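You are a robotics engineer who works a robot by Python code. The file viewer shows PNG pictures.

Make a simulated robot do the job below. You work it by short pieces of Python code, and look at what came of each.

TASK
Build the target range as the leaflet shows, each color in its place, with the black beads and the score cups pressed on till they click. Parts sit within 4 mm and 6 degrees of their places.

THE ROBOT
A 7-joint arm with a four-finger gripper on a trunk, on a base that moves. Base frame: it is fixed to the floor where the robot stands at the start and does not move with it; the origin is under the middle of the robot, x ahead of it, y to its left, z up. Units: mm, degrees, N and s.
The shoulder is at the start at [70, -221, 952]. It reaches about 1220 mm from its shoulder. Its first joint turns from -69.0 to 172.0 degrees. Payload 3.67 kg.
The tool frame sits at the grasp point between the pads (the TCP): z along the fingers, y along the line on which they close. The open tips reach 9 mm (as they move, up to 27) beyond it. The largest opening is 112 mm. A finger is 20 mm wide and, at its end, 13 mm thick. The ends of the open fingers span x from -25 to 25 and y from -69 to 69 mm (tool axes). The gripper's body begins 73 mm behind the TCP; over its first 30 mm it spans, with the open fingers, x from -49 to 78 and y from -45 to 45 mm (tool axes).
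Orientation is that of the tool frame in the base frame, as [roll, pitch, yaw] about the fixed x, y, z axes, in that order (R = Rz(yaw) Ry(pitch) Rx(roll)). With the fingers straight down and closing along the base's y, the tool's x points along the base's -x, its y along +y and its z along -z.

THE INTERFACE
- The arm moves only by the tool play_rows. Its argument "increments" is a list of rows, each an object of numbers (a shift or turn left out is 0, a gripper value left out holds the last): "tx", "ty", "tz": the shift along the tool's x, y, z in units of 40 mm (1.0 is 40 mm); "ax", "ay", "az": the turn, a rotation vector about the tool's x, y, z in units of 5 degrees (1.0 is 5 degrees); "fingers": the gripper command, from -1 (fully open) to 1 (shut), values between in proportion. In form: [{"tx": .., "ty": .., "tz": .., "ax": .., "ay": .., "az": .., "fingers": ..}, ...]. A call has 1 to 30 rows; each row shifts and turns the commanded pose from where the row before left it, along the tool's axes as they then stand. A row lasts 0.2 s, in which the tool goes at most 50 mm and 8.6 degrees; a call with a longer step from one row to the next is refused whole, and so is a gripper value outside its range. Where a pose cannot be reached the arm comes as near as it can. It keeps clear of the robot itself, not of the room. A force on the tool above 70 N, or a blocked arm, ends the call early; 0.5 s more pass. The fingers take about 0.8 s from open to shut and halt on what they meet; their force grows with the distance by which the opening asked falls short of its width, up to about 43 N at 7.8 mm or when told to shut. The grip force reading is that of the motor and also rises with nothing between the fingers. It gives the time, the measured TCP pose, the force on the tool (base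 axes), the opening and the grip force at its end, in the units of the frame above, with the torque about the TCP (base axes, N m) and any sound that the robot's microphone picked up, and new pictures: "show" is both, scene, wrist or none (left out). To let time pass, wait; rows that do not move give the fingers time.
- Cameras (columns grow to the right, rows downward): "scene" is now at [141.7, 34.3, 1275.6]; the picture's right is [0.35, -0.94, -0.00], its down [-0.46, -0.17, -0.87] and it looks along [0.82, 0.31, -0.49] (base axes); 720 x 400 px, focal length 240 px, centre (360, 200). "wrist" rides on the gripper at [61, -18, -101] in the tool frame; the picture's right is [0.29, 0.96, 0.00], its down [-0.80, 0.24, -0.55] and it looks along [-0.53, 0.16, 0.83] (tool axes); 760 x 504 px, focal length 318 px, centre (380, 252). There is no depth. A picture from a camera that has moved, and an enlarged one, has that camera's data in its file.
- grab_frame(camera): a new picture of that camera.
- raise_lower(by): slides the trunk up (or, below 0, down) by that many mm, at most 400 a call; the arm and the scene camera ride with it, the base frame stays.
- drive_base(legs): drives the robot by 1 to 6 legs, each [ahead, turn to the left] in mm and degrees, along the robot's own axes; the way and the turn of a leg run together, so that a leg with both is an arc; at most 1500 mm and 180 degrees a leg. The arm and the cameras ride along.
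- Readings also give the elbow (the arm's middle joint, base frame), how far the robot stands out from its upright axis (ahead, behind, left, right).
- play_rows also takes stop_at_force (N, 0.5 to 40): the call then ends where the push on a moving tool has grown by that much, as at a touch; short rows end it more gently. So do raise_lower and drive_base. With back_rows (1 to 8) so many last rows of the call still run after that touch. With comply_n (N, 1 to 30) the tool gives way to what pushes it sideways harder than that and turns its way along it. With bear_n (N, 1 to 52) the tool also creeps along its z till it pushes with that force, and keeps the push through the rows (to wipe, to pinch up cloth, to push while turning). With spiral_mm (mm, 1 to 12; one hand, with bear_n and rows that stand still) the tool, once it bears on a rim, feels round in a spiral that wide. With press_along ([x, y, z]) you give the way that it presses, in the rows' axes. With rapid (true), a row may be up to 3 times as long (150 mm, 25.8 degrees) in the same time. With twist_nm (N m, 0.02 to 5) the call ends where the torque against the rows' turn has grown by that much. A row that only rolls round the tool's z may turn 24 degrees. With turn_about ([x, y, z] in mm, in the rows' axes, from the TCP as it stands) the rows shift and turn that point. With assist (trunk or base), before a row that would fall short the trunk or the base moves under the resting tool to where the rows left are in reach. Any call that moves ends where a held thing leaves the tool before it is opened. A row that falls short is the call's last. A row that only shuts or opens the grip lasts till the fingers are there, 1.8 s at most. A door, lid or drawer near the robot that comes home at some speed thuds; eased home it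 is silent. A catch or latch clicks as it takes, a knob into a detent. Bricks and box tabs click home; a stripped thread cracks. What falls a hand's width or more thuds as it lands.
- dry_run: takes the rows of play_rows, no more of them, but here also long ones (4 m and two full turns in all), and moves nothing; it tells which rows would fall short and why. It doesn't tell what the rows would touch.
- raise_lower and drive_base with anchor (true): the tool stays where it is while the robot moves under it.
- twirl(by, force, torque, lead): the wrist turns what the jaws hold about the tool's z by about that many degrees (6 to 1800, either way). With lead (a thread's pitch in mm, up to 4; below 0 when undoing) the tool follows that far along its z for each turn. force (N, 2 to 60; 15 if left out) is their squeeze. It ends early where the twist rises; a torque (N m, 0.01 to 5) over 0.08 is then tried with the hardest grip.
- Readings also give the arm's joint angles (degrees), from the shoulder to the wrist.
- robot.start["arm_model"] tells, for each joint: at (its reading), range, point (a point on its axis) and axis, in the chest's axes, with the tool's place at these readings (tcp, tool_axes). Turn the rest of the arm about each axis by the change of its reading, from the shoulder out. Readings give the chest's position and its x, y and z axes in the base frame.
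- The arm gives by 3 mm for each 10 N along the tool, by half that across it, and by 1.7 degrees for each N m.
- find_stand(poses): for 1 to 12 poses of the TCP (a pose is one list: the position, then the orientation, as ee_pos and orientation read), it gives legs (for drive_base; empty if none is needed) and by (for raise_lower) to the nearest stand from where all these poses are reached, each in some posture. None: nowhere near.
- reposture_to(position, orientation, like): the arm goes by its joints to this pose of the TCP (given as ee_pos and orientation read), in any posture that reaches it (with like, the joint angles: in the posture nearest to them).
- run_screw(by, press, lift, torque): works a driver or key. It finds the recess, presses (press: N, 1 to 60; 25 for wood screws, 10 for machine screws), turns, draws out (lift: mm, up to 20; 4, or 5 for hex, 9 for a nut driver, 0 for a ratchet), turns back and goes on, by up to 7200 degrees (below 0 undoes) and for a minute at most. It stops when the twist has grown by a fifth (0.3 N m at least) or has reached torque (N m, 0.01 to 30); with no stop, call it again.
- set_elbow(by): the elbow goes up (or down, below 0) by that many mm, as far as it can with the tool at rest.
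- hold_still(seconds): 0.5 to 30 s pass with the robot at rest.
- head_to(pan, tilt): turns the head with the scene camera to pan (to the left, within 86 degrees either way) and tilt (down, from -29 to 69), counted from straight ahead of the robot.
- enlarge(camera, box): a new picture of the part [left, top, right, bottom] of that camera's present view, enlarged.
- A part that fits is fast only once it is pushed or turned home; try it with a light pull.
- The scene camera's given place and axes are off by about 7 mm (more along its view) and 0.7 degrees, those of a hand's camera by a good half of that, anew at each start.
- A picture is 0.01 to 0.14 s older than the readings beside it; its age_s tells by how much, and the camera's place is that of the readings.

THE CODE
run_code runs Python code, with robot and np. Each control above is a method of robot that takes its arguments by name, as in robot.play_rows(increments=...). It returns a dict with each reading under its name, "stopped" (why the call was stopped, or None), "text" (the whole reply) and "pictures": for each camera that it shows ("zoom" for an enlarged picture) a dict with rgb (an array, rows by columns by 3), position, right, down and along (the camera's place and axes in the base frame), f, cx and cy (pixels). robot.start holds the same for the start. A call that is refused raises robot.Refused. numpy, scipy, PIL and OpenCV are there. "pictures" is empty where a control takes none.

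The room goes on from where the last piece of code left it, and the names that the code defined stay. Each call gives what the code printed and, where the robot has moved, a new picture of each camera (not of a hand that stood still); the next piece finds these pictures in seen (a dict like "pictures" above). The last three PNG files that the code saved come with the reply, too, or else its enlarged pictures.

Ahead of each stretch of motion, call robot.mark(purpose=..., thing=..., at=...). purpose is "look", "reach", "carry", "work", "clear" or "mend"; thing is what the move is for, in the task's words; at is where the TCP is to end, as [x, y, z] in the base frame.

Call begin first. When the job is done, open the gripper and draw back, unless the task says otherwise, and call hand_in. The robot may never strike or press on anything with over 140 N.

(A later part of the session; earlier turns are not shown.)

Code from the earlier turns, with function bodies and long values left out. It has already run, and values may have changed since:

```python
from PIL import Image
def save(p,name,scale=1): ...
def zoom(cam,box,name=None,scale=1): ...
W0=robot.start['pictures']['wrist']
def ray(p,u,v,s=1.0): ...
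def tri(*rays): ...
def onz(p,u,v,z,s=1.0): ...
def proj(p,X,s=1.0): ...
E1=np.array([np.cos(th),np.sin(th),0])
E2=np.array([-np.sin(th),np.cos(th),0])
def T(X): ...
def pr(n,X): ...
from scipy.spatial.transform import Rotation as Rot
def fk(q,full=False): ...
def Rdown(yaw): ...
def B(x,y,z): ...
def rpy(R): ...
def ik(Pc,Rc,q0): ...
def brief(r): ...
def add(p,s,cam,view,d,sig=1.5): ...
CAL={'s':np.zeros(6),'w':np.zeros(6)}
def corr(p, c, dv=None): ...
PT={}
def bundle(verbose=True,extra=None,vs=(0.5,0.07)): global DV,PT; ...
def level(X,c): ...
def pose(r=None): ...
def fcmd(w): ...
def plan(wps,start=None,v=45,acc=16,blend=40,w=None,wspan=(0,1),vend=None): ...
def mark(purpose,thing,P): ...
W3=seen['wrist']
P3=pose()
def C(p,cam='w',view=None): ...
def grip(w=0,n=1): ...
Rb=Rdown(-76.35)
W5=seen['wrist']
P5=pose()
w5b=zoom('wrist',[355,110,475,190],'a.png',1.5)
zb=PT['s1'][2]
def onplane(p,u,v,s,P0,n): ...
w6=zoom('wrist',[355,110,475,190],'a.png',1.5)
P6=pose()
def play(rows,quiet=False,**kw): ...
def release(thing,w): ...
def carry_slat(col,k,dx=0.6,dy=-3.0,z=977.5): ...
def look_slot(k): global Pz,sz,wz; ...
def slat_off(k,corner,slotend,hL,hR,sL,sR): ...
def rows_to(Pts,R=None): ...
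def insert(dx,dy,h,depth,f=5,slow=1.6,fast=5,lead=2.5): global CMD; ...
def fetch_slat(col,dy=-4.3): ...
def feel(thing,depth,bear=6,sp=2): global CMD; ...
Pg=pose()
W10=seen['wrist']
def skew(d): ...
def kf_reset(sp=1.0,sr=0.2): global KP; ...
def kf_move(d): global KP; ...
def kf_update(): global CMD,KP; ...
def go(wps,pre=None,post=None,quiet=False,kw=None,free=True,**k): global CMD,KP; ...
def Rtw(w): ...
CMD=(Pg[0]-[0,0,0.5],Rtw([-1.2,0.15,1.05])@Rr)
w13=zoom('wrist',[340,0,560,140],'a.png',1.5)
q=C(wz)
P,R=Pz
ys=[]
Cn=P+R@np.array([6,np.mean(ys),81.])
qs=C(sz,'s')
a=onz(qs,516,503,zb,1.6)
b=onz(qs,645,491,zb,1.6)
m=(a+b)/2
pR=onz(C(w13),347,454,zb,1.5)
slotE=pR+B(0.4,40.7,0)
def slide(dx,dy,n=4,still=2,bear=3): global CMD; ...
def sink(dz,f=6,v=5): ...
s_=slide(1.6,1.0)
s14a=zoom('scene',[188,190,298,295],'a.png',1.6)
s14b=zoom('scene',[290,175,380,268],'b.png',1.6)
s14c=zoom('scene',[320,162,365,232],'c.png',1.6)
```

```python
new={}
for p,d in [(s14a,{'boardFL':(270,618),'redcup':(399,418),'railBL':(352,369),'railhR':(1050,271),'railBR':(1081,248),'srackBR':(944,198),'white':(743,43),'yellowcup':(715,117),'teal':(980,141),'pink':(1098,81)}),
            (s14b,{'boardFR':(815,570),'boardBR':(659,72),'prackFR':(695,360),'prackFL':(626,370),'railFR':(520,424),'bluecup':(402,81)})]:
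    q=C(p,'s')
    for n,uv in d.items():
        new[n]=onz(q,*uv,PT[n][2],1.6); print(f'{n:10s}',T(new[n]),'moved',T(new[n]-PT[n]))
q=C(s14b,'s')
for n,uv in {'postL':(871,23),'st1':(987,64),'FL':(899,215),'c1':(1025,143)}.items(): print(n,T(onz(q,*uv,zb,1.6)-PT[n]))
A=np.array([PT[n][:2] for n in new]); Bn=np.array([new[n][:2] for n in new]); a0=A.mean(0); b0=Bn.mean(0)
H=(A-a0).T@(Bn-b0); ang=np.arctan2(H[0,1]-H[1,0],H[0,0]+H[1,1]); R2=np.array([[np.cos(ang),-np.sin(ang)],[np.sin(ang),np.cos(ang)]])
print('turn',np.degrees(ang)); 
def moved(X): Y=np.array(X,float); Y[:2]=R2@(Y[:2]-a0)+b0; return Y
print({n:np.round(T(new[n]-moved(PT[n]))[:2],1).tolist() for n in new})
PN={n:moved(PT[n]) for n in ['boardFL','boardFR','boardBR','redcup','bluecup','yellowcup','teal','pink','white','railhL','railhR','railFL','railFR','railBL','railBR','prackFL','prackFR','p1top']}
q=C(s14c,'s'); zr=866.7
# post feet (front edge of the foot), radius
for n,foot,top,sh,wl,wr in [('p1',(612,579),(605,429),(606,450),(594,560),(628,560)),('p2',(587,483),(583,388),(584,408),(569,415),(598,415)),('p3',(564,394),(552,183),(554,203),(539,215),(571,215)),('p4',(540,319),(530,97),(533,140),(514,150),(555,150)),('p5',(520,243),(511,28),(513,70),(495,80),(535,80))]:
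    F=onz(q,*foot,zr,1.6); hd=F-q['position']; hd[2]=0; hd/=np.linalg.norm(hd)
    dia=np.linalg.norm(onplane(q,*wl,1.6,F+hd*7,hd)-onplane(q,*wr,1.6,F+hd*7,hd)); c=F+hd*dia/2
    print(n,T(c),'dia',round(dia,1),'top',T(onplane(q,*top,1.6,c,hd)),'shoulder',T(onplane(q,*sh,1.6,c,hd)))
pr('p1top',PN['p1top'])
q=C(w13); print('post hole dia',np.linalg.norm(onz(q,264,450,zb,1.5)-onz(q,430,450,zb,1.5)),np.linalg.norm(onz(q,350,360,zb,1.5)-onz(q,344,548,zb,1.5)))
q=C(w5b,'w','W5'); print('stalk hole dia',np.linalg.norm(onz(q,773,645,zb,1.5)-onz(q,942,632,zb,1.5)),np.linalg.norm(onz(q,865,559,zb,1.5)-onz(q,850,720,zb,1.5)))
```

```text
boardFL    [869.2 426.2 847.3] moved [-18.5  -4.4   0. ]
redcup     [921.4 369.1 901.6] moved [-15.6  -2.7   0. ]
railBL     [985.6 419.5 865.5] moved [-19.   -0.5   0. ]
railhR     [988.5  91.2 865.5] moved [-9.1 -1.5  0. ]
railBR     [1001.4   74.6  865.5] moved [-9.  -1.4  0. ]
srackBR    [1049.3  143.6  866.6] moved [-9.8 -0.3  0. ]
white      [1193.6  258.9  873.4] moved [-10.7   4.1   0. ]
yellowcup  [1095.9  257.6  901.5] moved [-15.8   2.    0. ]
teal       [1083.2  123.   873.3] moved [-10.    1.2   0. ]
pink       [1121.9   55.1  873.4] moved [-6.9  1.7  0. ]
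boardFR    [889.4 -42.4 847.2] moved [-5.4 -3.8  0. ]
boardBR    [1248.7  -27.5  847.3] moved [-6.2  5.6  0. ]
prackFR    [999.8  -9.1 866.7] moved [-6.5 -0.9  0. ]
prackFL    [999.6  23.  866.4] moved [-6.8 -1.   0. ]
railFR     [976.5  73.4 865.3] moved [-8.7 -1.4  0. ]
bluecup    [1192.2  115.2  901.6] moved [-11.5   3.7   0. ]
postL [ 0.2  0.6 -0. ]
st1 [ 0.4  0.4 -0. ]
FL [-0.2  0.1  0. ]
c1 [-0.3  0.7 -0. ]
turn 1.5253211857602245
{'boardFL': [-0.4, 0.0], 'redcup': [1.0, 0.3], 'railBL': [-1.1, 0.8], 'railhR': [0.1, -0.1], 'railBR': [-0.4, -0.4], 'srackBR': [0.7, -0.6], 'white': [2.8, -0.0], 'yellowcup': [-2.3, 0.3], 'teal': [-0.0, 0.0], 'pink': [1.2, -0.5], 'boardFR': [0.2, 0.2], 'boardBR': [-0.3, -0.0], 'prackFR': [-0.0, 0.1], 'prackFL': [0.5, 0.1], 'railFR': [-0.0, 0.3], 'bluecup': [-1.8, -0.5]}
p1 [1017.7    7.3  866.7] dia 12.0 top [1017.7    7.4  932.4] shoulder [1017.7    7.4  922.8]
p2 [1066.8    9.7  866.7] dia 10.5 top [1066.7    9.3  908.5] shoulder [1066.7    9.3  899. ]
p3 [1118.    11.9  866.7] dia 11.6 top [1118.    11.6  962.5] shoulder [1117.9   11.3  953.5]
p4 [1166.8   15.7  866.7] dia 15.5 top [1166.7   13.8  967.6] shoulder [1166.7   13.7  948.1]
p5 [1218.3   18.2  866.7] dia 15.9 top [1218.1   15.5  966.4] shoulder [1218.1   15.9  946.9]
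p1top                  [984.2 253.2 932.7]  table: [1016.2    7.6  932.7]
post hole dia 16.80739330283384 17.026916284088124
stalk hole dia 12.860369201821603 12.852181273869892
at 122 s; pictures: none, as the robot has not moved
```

```python
MS=[]
def mount_sample(p,PR):
    P,R=PR; Rm=np.column_stack([p['right'],p['down'],p['along']]); MS.append((R.T@(p['position']-P),R.T@Rm))
for p,PR in [(W0,pose(robot.start)),(W3,P3),(W5,P5),(w6,P6),(W10,Pg),(wz,Pz)]: mount_sample(p,PR)
for m in MS: print(m[0],np.round(Rot.from_matrix(m[1]).as_euler('xyz',degrees=True),2).tolist())
release('purple slat',34)
c=T(CMD[0]); tg=B(1218.1,16.0,1012)
mark('reach','post',B(1218.1,16,950))
r=go([(B(c[0],c[1],1068),CMD[1]),(B(1218.1,16.0,1068),Rb),(tg,Rb)],blend=[45,45],v=48,acc=13)
Pz=pose(); wz=zoom('wrist',[310,90,500,260],'a.png',1.5); mount_sample(wz,Pz)
sz=zoom('scene',[305,130,385,215],'b.png',1.6)
s15=zoom('scene',[364,140,484,215],'c.png',1.6)
```

```text
[  61.8  -19.6 -100.2] [-33.56, 0.07, 73.31]
[ 60.7 -18.8 -99.5] [-33.6, 0.06, 73.26]
[  61.5  -17.2 -100.3] [-33.7, -0.06, 73.22]
[  63.2  -18.3 -101.4] [-33.7, -0.02, 73.26]
[  63.   -14.9 -100.2] [-33.74, 0.03, 73.24]
[  61.3  -17.7 -101.8] [-33.61, 0.1, 73.3]
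t 122.4 T [1235.6 -413.8  935.8] rpy [179.7, -0.7, -76.0] F(tab) [-1.  -0.3  0. ] M [0.01, 0.0, 0.04] w 34.0 gf 0.0 stop 
   mean force : [-0.33, -0.16, 0.17]
t 126.7 T [1219.    18.2 1012.2] rpy [-179.9, 0.1, -76.2] F(tab) [ 0.4  1.1 -0.4] M [-0.01, -0.01, 0.02] w 34.0 gf 0.0 stop 
   meas-target [0.92 2.23 0.2 ] rot(tab) [ 0.1  -0.1   0.15]
at 127 s; pictures: scene, wrist, a.png, b.png, c.png
```

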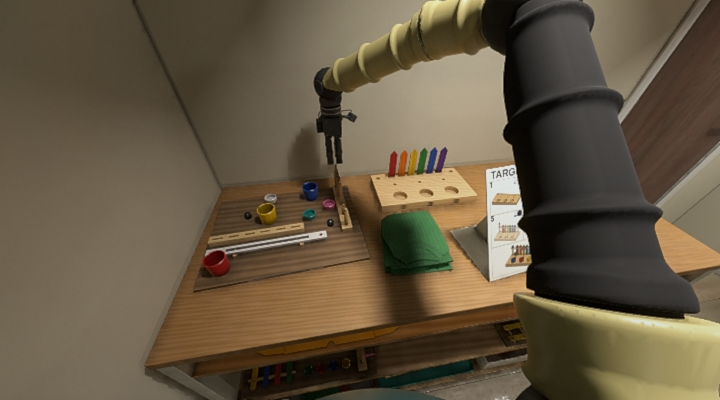

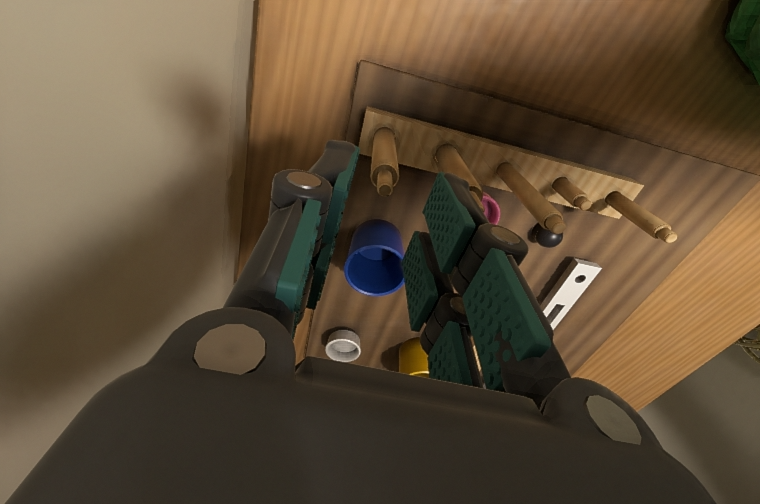

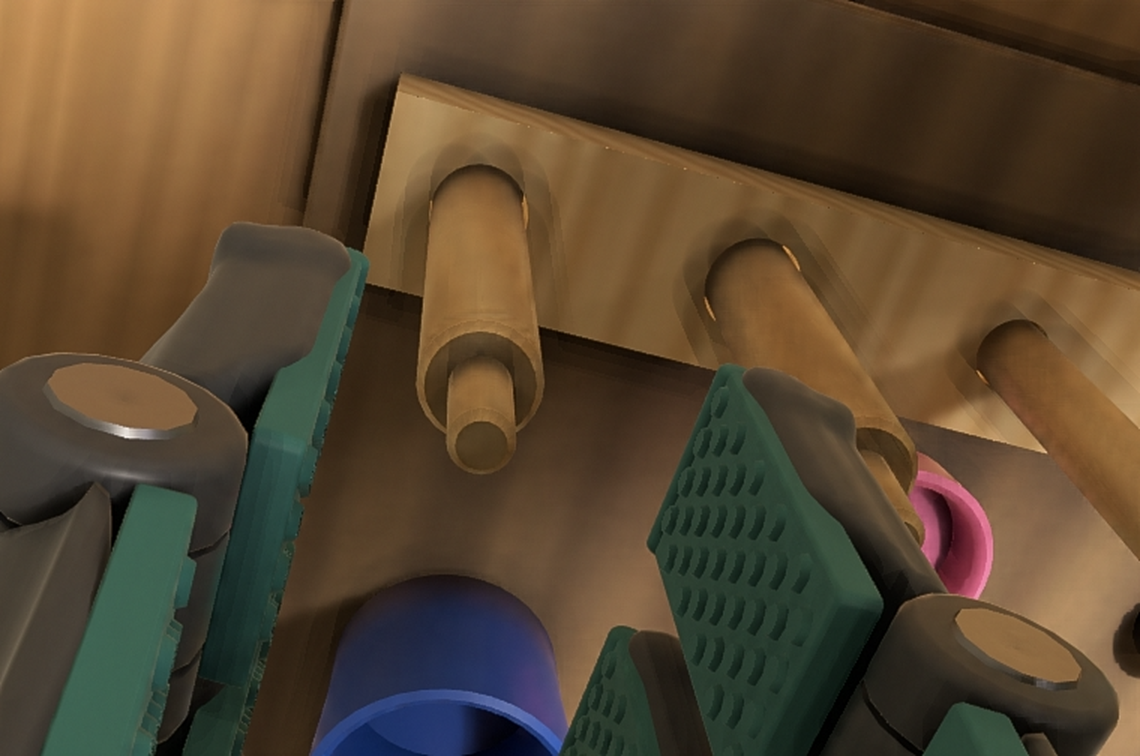

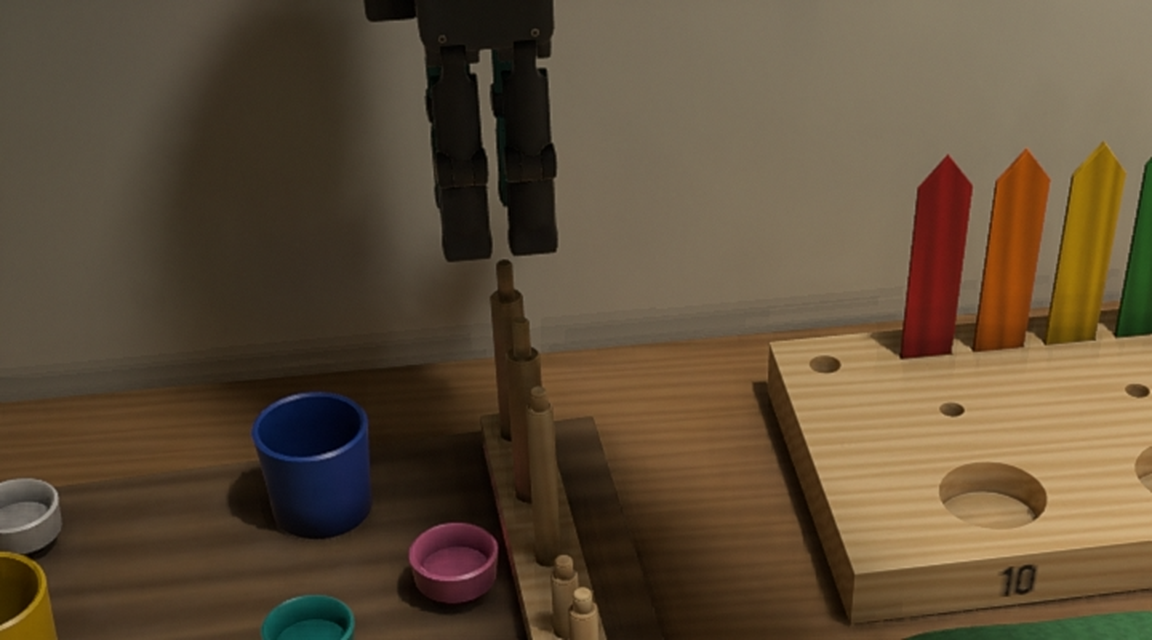

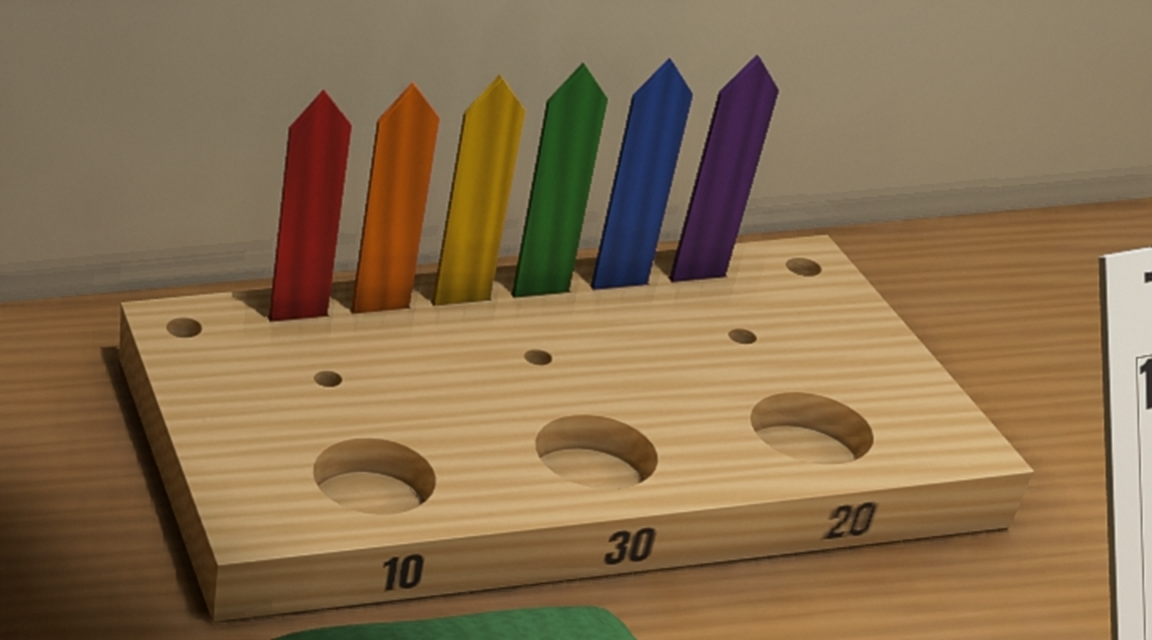

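```python
mp=np.mean([m[0] for m in MS],0); mR=Rot.from_matrix(np.array([m[1] for m in MS])).mean().as_matrix(); print(mp)
mp=np.array([61.3,-18.0,-100.8])
def camtool(p):
    q={k:v for k,v in p.items() if k!='rgb'}; q.update(position=mp+MD,right=mR[:,0],down=mR[:,1],along=mR[:,2]); return corr(q,CAL['w'])
MD=np.zeros(3)
q=camtool(w13 if False else w6)
ys=[onz(q,*uv,zt,1.5)[1] for uv,zt in [((305,375),94.2),((303,336.5),100.5),((306,321),97.4),((296.5,331),99),((311,367),93.9)]]; print(ys)
MD[1]=-np.mean(ys)
def tool_est(p=None,PR=None):
    # tool pose: mean of the TCP reading and the hand camera's reading
    p=p or wz; P,R=PR or pose(); Rm=np.column_stack([p['right'],p['down'],p['along']]); R2=Rot.from_matrix(np.array([Rm@mR.T,R])).mean().as_matrix()
    return (P+p['position']-R2@mp)/2,R2
def wcam(p,PR):
    q=camtool(p); P,R=PR; o=dict(q); o.update(position=P+R@q['position'],right=R@q['right'],down=R@q['down'],along=R@q['along']); return o
TE=tool_est(); q=wcam(wz,TE); print('tool',T(TE[0]))
for n,uv,z in [('tip',(482,447),967),('shoulder',(481,386),947.5),('foot',(478,212),866.7),('p4 foot',(753,287),866.7),('p3 foot',(1012,357),866.7)]: pr(n,onz(q,*uv,z,1.5))
W16=seen['wrist']; TE16=TE
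qs=C(sz,'s'); Pt=TE[0]
for n,uv,x in [('gap',(500,255),-17-8),('fL',(443,257),-17-8),('fR',(557,249),-17-8)]: pr(n,onplane(qs,*uv,1.6,Pt+E1*x,E1))
pr('post tip',onplane(qs,504,263,1.6,B(1218,0,0),E1)); pr('post sh',onplane(qs,506,296,1.6,B(1218,0,0),E1))
w16=zoom('wrist',[480,140,700,290],'a.png',1.5); w16b=zoom('wrist',[310,200,450,380],'b.png',1.5)
```

```text
[  61.9  -17.5 -100.7]
[np.float64(0.40027924429242745), np.float64(0.14232003615303412), np.float64(-0.2695753131308507), np.float64(-0.5235093167497098), np.float64(0.5889263580455975)]
tool [1218.1   18.  1012.6]
tip                    [1177.6  309.4  967. ]  table: [1217.5   15.4  967. ]
shoulder               [1177.4  309.6  947.5]  table: [1217.4   15.5  947.5]
foot                   [1177.6  309.   866.7]  table: [1217.4   15.   866.7]
p4 foot                [1129.2  295.4  866.7]  table: [1167.2   13.4  866.7]
p3 foot                [1081.2  281.7  866.7]  table: [1117.2   11.7  866.7]
gap                    [1153.1  306.8  986.8]  table: [1193.1   18.8  986.8]
fL                     [1146.8  331.9  988.5]  table: [1193.1   44.6  988.5]
fR                     [1159.4  281.4  987.2]  table: [1193.1   -7.5  987.2]
post tip               [1178.1  309.7  967. ]  table: [1218.    15.5  967. ]
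post sh                [1178.   309.9  948.4]  table: [1218.    15.7  948.4]
at 127 s; pictures: a.png, b.png
```

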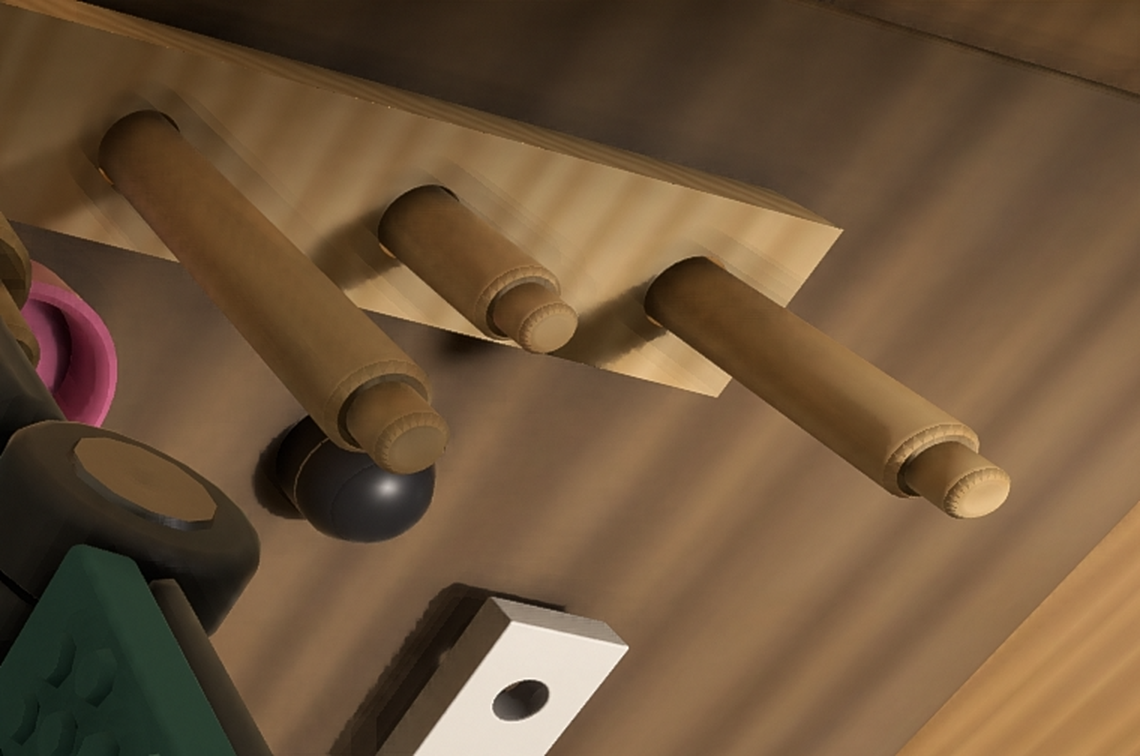

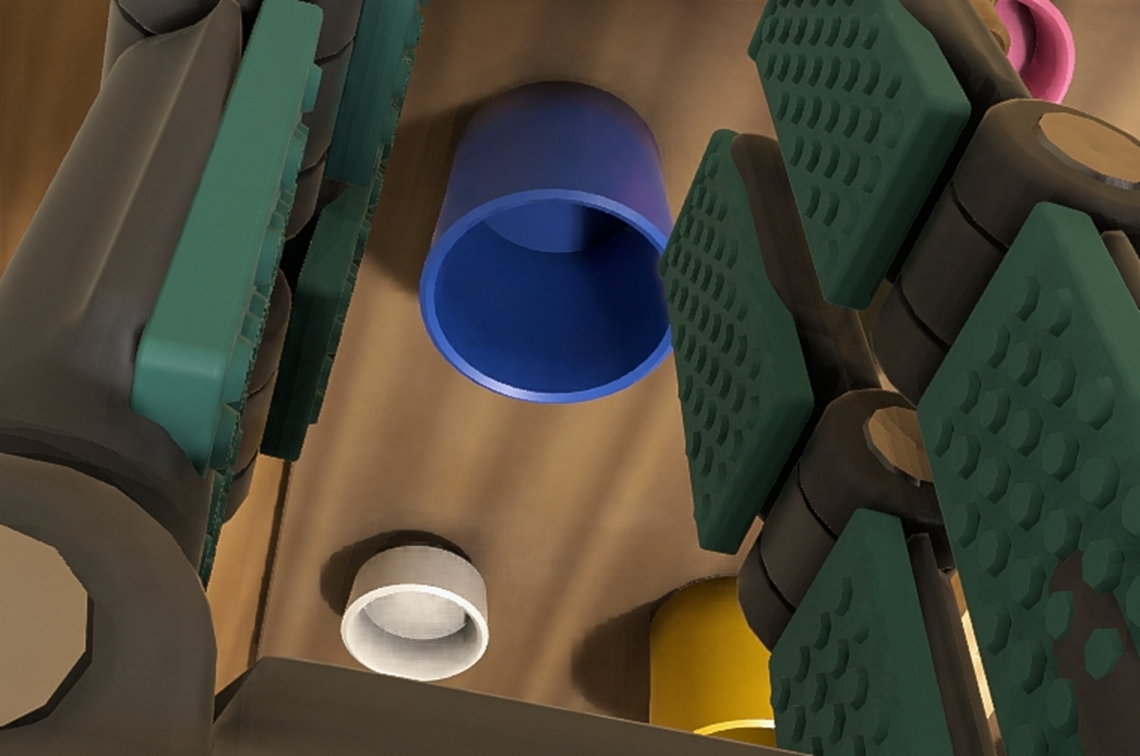

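```python
q=wcam(w16,TE16)
for n,uv,z in [('p3 tip',(415,447),962.5),('p2 tip',(551,330),908.5),('p1 tip',(981,494),932.4),('p2 foot',(418,223),866.7),('p1 foot',(688,292),866.7),('prackFR',(844,231),866.7),('prackFL',(718,396),866.7),('railhR',(521,700),865.5),('railBR',(511,619),865.5),('railFR',(628,647),865.5),('bead',(366,487),858)]: pr(n,onz(q,*uv,z,1.5))
q=wcam(w16b,TE16); pr('blue',onz(q,552,296,901.6,1.5)); pr('white',onz(q,415,632,873.4,1.5))
r=go([(CMD[0]+B(-0.7,-2.8,-25),CMD[1]),(CMD[0]+B(-0.7,-2.8,-62.5),CMD[1])],v=25,acc=10,blend=15,post=grip(6))
Pz=pose(); wz=zoom('wrist',[310,110,500,340],'a.png',1.5); mount_sample(wz,Pz)
sz=zoom('scene',[305,140,385,215],'b.png',1.6)
```

```text
p3 tip                 [1081.8  281.2  962.5]  table: [1117.7   11.1  962.5]
p2 tip                 [1034.7  267.   908.5]  table: [1068.5    8.7  908.5]
p1 tip                 [985.9 252.7 932.4]  table: [1017.8    6.7  932.4]
p2 foot                [1033.6  267.3  866.7]  table: [1067.6    9.3  866.7]
p1 foot                [985.2 252.8 866.7]  table: [1017.1    7.   866.7]
prackFR                [972.5 232.7 866.7]  table: [999.9  -9.5 866.7]
prackFL                [963.8 263.  866.7]  table: [998.8  22.  866.7]
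railhR                 [937.  327.2 865.5]  table: [988.3  90.8 865.5]
railBR                 [954.7 314.6 865.5]  table: [1002.5   74.3  865.5]
railFR                 [929.8 307.6 865.5]  table: [976.6  73.5 865.5]
bead                   [995.1 309.3 858. ]  table: [1040.3   59.4  858. ]
blue                   [1132.4  399.1  901.6]  table: [1195.3  113.3  901.6]
white                  [1096.   538.6  873.4]  table: [1193.7  257.5  873.4]
t 128.5 T [1216.2   13.1  947.7] rpy [-179.9, 0.1, -76.2] F(tab) [ 1.6 -0.4  0.9] M [-0.01, 0.02, 0.02] w 15.2 gf 32.7 stop 
   meas-target [-1.48 -0.78 -1.94] rot(tab) [ 0.1  -0.09  0.15]
at 129 s; pictures: scene, wrist, a.png, b.png
```

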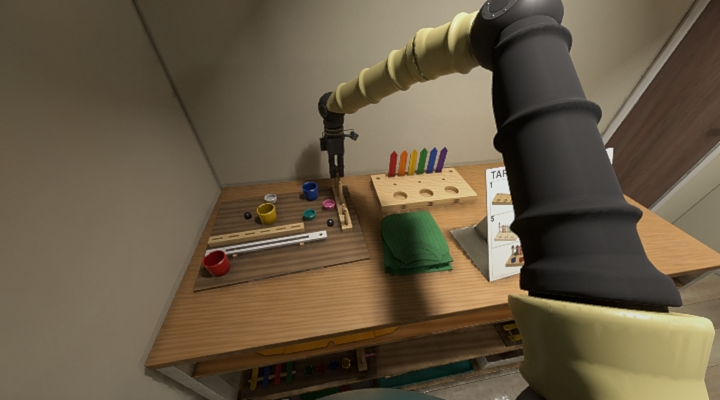

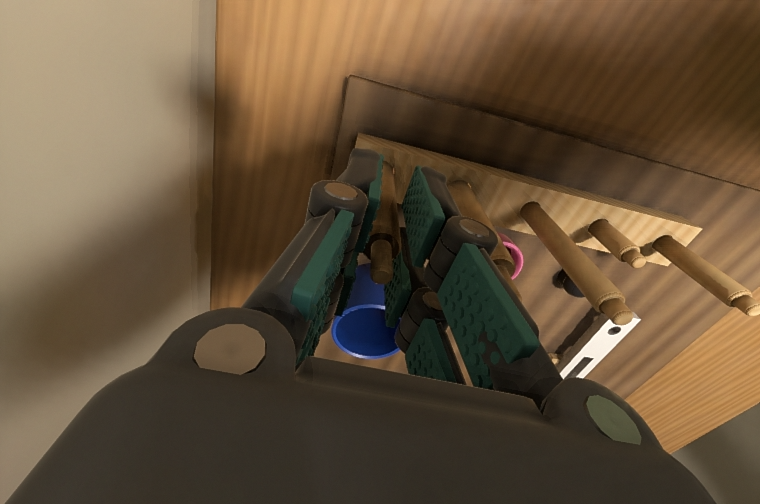

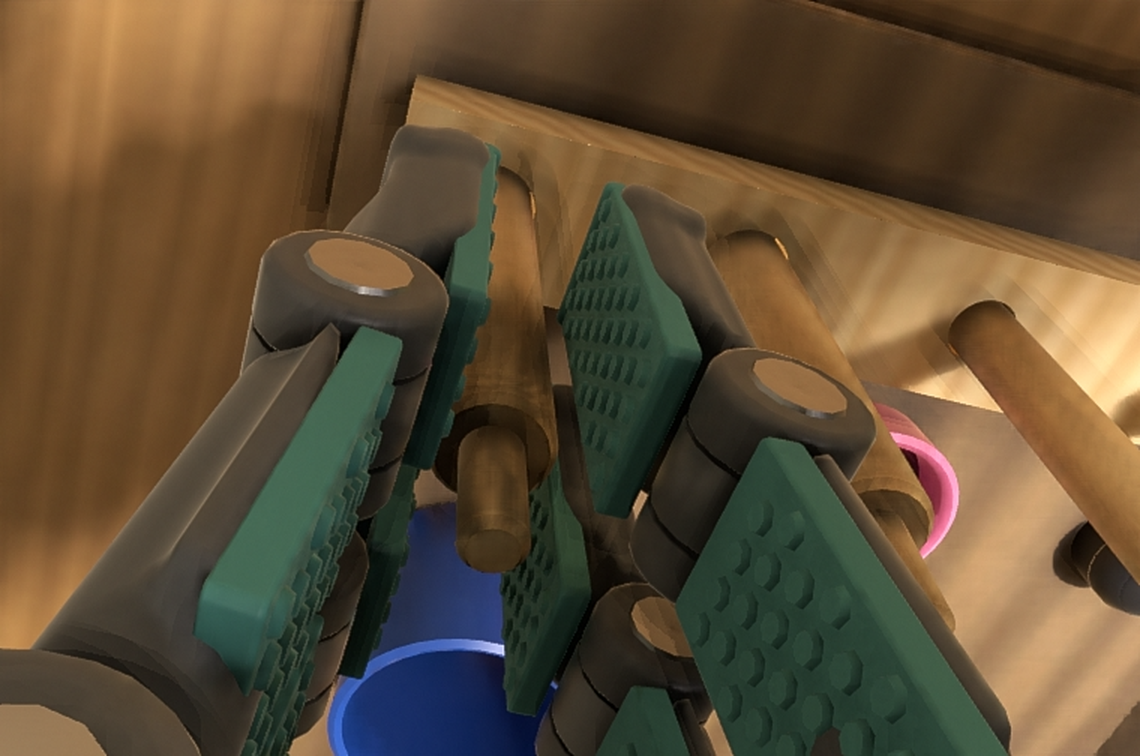

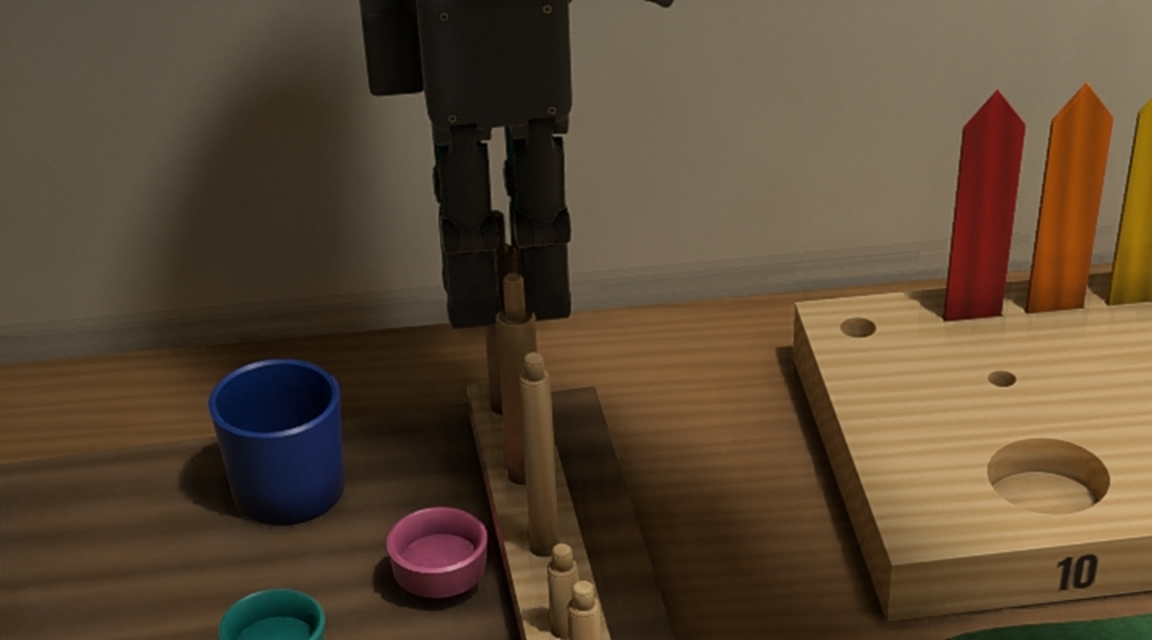

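```python
TE=tool_est(); print(T(TE[0])); zg=TE[0][2]
q=camtool(wz)
for n,uv,z in [('tip',(493,549),zg-967),('shoulder',(495,452),zg-947.5)]: print(n,onz(q,*uv,z,1.5))
print('foot edge',onz(q,506,168,zg-866.7,1.5),onz(q,533,205,zg-866.7,1.5))
q=wcam(wz,TE); pr('p3 foot',onz(q,985,334,866.7,1.5)); pr('p4 foot',onz(q,750,272,866.7,1.5))
# pads' inner corners in tool axes
q=camtool(wz)
for n,uv in [('near pad R tip outer',(612,183)),('near pad R tip inner',(560,320)),('near pad R top inner',(598,513)),('near pad R top outer',(672,360)),('far pad R top outer',(560,595)),('far pad R top inner',(508,712))]:
    print(n,onplane(q,*uv,1.5,np.array([0,8.4,0]),np.array([0,1.,0])))
```

```text
[1216.6   12.2  948. ]
tip [ -1.6   0.  -19. ]
shoulder [-2.2  0.5  0.5]
foot edge [ 6.1  0.2 81.3] [ 1.   7.  81.3]
p3 foot                [1080.8  280.6  866.7]  table: [1116.6   10.8  866.7]
p4 foot                [1128.7  293.8  866.7]  table: [1166.2   12.1  866.7]
near pad R tip outer [24.1  8.4 29.3]
near pad R tip inner [ 3.4  8.4 29.7]
near pad R top inner [  6.7   8.4 -20.2]
near pad R top outer [ 25.4   8.4 -21.6]
far pad R top outer [ -4.8   8.4 -19.9]
far pad R top inner [-23.2   8.4 -19.9]
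at 129 s; pictures: none, as the robot has not moved
```

```python
def look(X,wbox=(310,110,500,340),sb=(22,26,22,8)):
    global wz,sz,Pz,TE
    Pz=pose(); wz=zoom('wrist',wbox,'a.png',1.5); mount_sample(wz,Pz); TE=tool_est()
    g=robot.grab_frame(camera='scene')['pictures']['scene']; u,v=proj(C(g,'s'),X)
    sz=zoom('scene',[u-sb[0],v-sb[1],u+sb[2],v+sb[3]],'b.png',1.6); print('tool est',T(TE[0]))
c=T(CMD[0]); h=T(PT['postL']); tg=B(h[0],h[1]-2,zg+32.5)
mark('carry','post',tg-[0,0,27])
r=go([(B(c[0],c[1],1012),CMD[1]),(B(h[0],h[1]-2,1012),Rb),(tg,Rb)],blend=[32,28],v=40,acc=11)
look(PT['postL'])
```

```text
t 131.1 T [1239.1 -155.6  979.8] rpy [-179.9, 0.1, -76.2] F(tab) [-0.3 -0.5  0.7] M [0.02, 0.02, -0.01] w 15.2 gf 33.3 stop 
   meas-target [-0.09 -1.83 -0.69] rot(tab) [ 0.1  -0.1   0.15]
tool est [1238.7 -155.8  979.9]
at 131 s; pictures: scene, wrist, a.png, b.png
```

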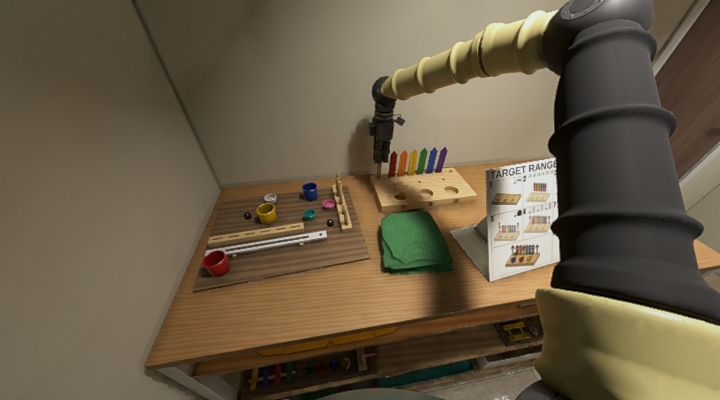

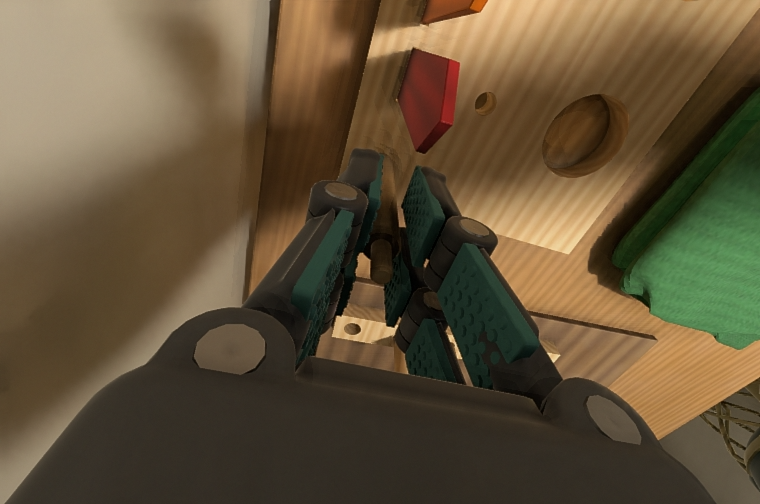

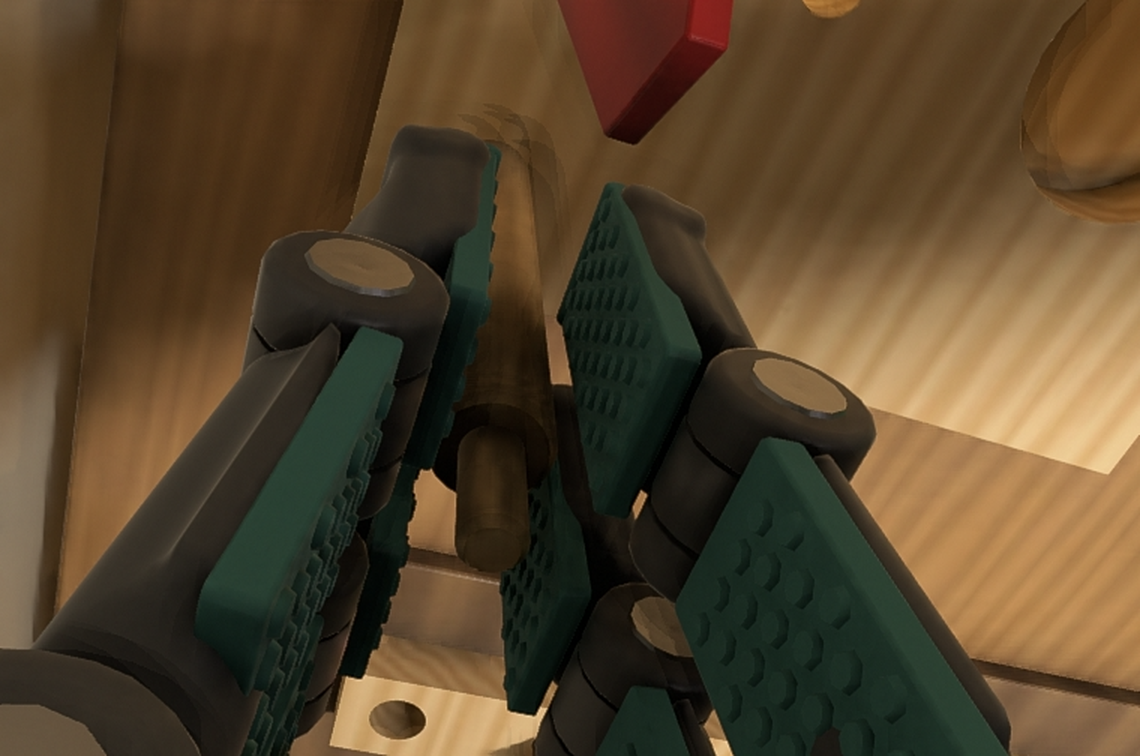

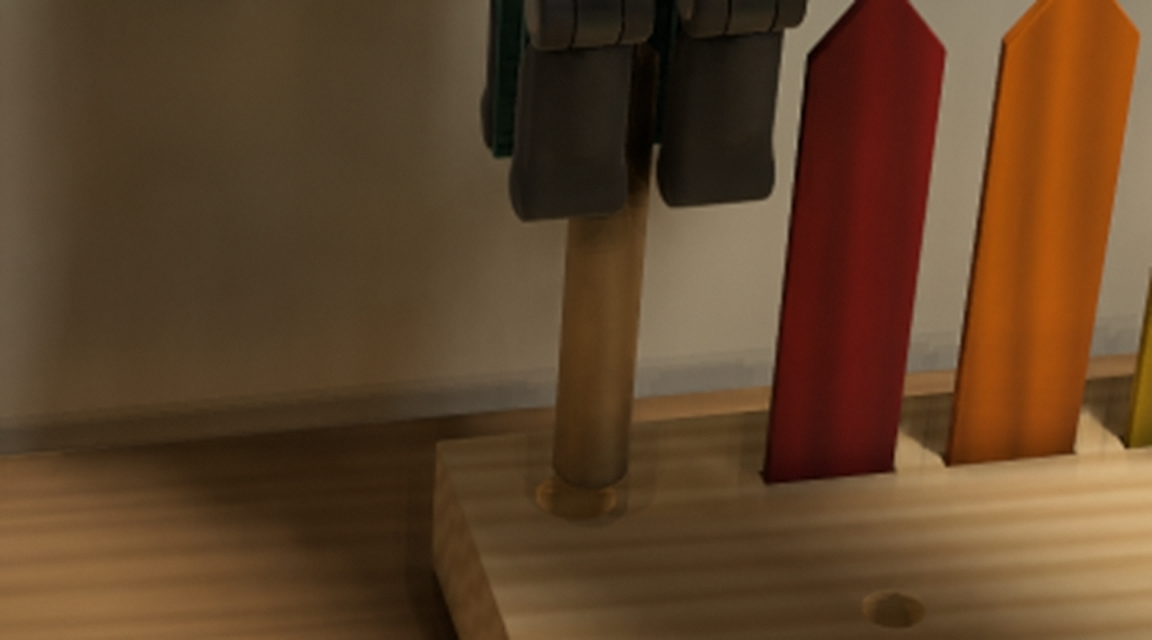

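```python
import cv2
def overlay(p,cam,items,name,s=1.5,gain=1.0):
    """draw predicted circles/points on an enlarged picture. items: (centre, radius, colour)"""
    im=np.clip(np.asarray(p['rgb']).astype(float)*gain,0,255).astype(np.uint8); im=cv2.resize(im,None,fx=s,fy=s,interpolation=cv2.INTER_CUBIC)
    for c,rad,col in items:
        if rad==0:
            u,v=proj(cam,c,s); cv2.drawMarker(im,(int(round(u)),int(round(v))),col,cv2.MARKER_CROSS,14,1)
        else:
            for a in np.linspace(0,2*np.pi,36,endpoint=False):
                u,v=proj(cam,np.array(c)+rad*np.array([np.cos(a),np.sin(a),0]),s)
                if abs(u)<5000 and abs(v)<5000: cv2.circle(im,(int(round(u)),int(round(v))),1,col,-1)
    Image.fromarray(im).save(name)
qs=C(sz,'s'); Hh=onz(qs,576,497,zb,1.6); pr('hole (head)',Hh)
for n,uv in dict(bot=(590,467),up=(606,230)).items(): pr(n,onplane(qs,*uv,1.6,Hh,E1))
wy=zoom('wrist',[365,70,515,190])
q=wcam(wy,TE); pb=TE[0]+TE[1]@np.array([-1.9,0.2,100.]); pr('post bottom',pb)
overlay(wy,q,[(PT['st1'],6.45,(0,255,0)),(PT['postL'],8.5,(0,255,0)),(pb+[0,0,1],8,(255,0,0))],'a.png',gain=1.5)
```

```text
hole (head)            [1238.8  152.6  873.3]  table: [1239.  -151.6  873.3]
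bot                    [1239.5  150.1  880.7]  table: [1239.  -154.2  880.7]
up                     [1239.5  150.1  938.9]  table: [1239.  -154.3  938.9]
post bottom            [1239.1  150.5  879.9]  table: [1238.7 -153.7  879.9]
at 131 s; pictures: a.png
```

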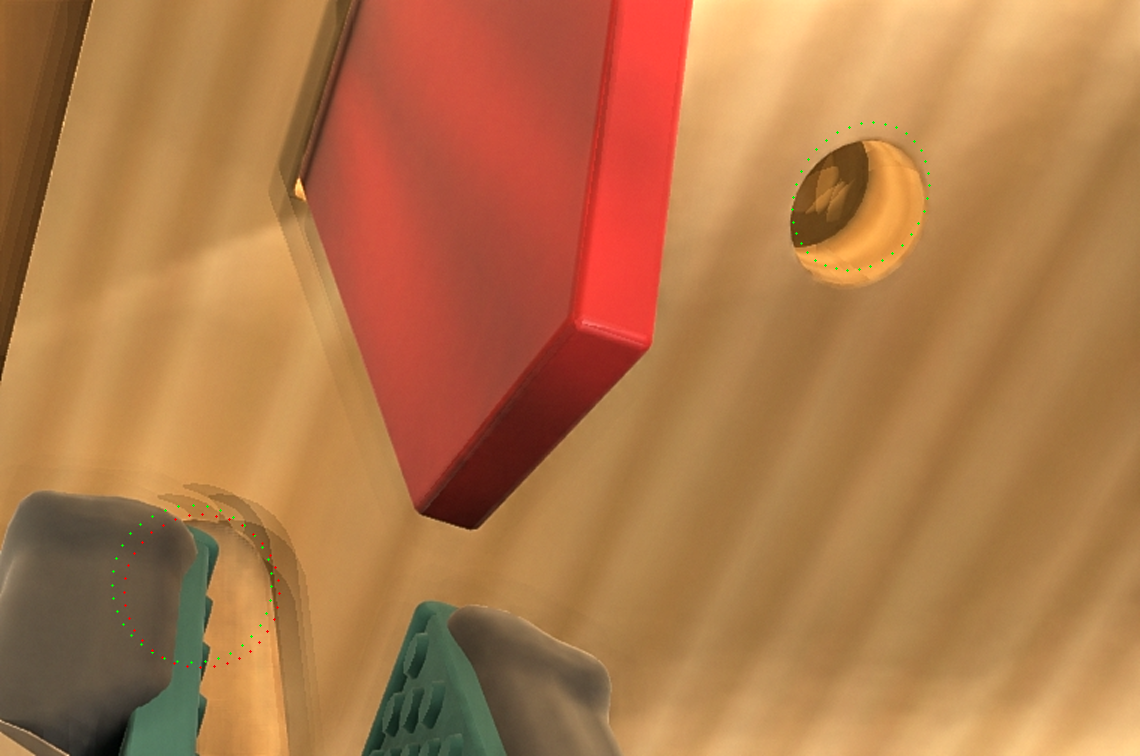

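```python
d=insert(0.2,2.7,6.5,28,f=8,lead=2.0)
look(PT['postL'])
```

```text
t 133.7 T [1238.7 -153.2  953.7] rpy [-180.0, 0.2, -76.0] F(tab) [-1.   1.   1.1] M [0.03, 0.11, -0.01] w 11.6 gf 22.0 stop stopped in row 11: the force on the tool changed by as much as was asked; the commanded pose now lies on the row's line, as far along as the tool got
sunk 26.1 depth 19.6
tool est [1239.  -153.2  953.5]
at 134 s; pictures: scene, wrist, a.png, b.png
```

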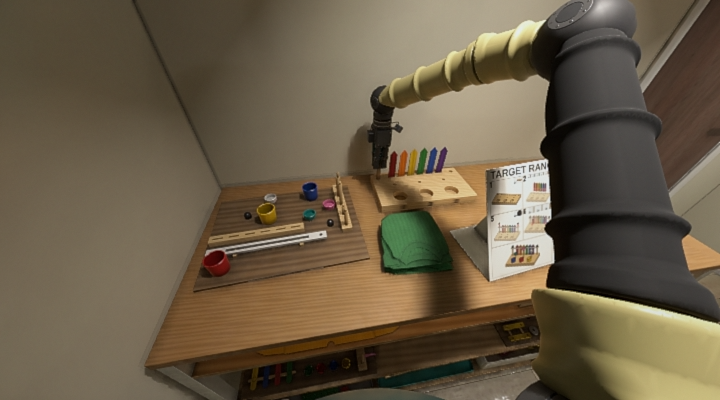

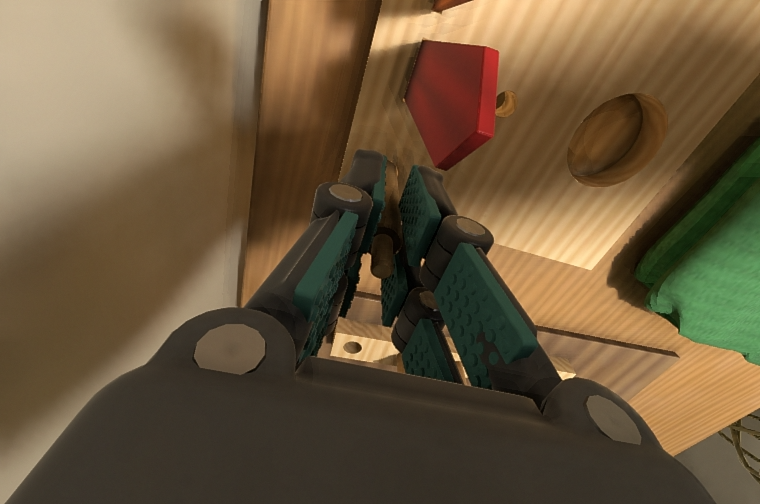

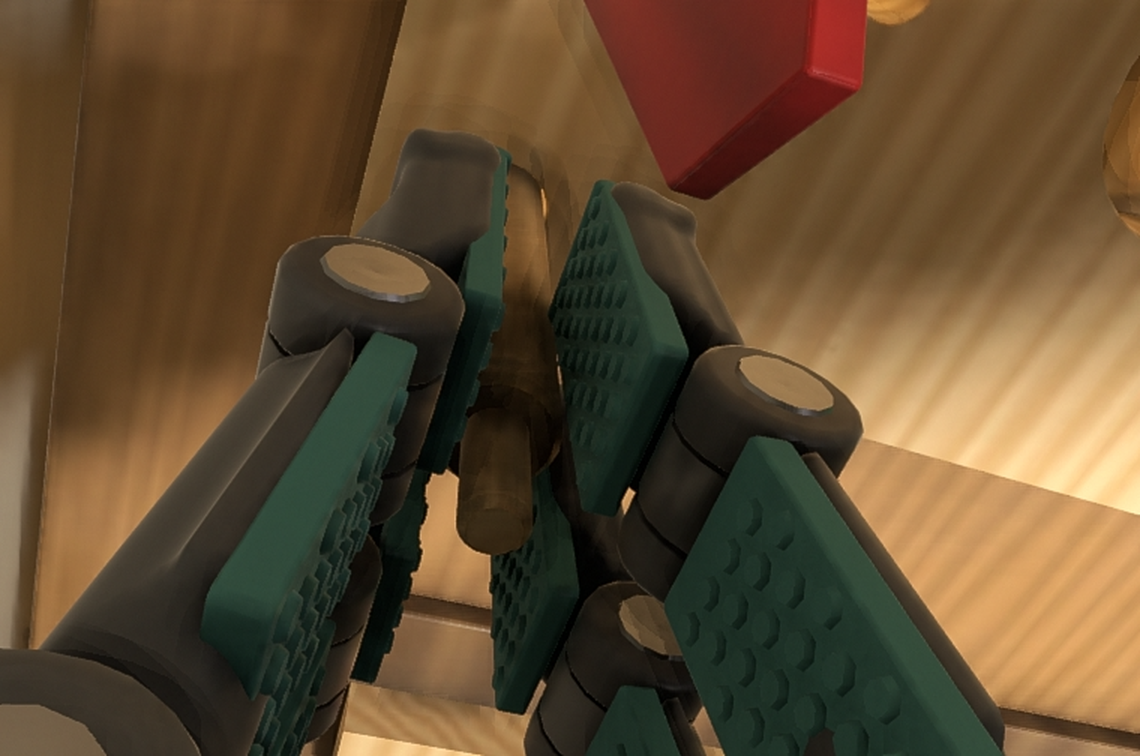

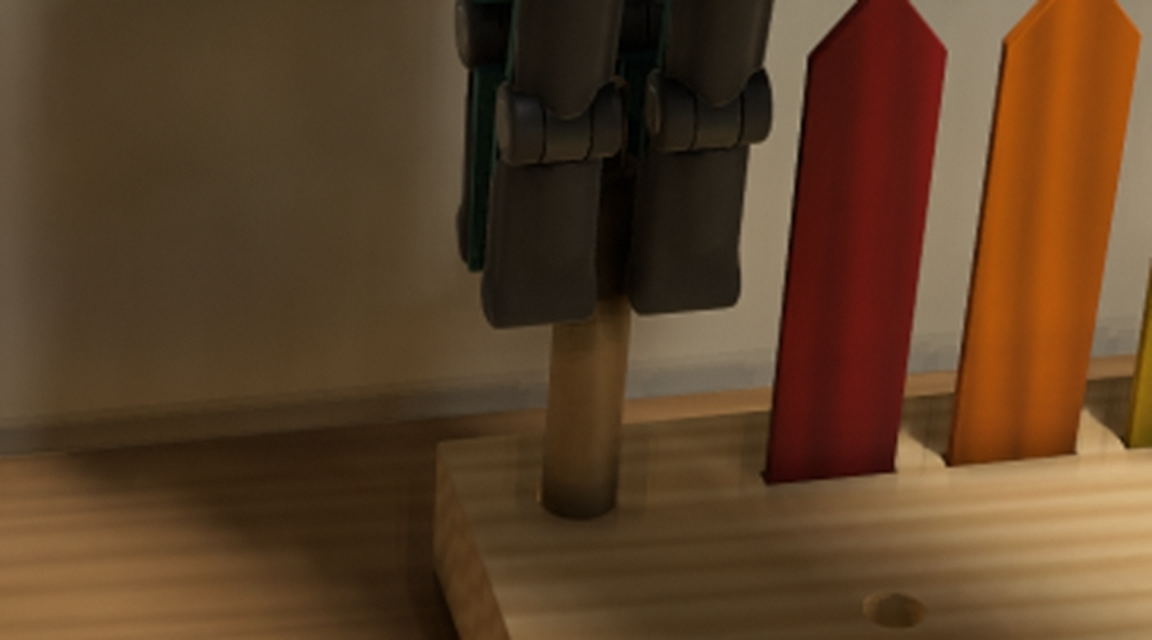

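```python
q=camtool(wz); print('tip in tool',onz(q,494,531,TE[0][2]-972.5,1.5))
release('post',34)
c=T(CMD[0]); tg=B(1166.9,13.8,1002)
mark('reach','post',B(1166.9,13.8,950))
r=go([(B(c[0],c[1],1030),CMD[1]),(B(1166.9,13.8,1030),Rb),(tg,Rb)],blend=[25,25],v=40,acc=12)
look(B(1166.9,13.8,950),wbox=(310,90,500,260),sb=(22,26,22,20))
```

```text
tip in tool [  0.6  -0.6 -19. ]
t 134.7 T [1241.8 -153.9  952.5] rpy [-179.9, 0.1, -76.0] F(tab) [-0.2  0.3  0.4] M [-0.02, -0.01, -0.02] w 34.0 gf 0.1 stop 
   mean force : [-0.52, 0.02, 0.31]
t 137.2 T [1166.6   12.3 1001. ] rpy [-179.9, 0.1, -76.0] F(tab) [ 0.2 -0.7  0.2] M [-0.05, -0.05, 0.03] w 34.0 gf 0.1 stop 
   meas-target [-0.26 -1.47 -1.  ] rot(tab) [ 0.1  -0.1   0.35]
tool est [1166.6   12.4 1001.5]
at 137 s; pictures: scene, wrist, a.png, b.png
```

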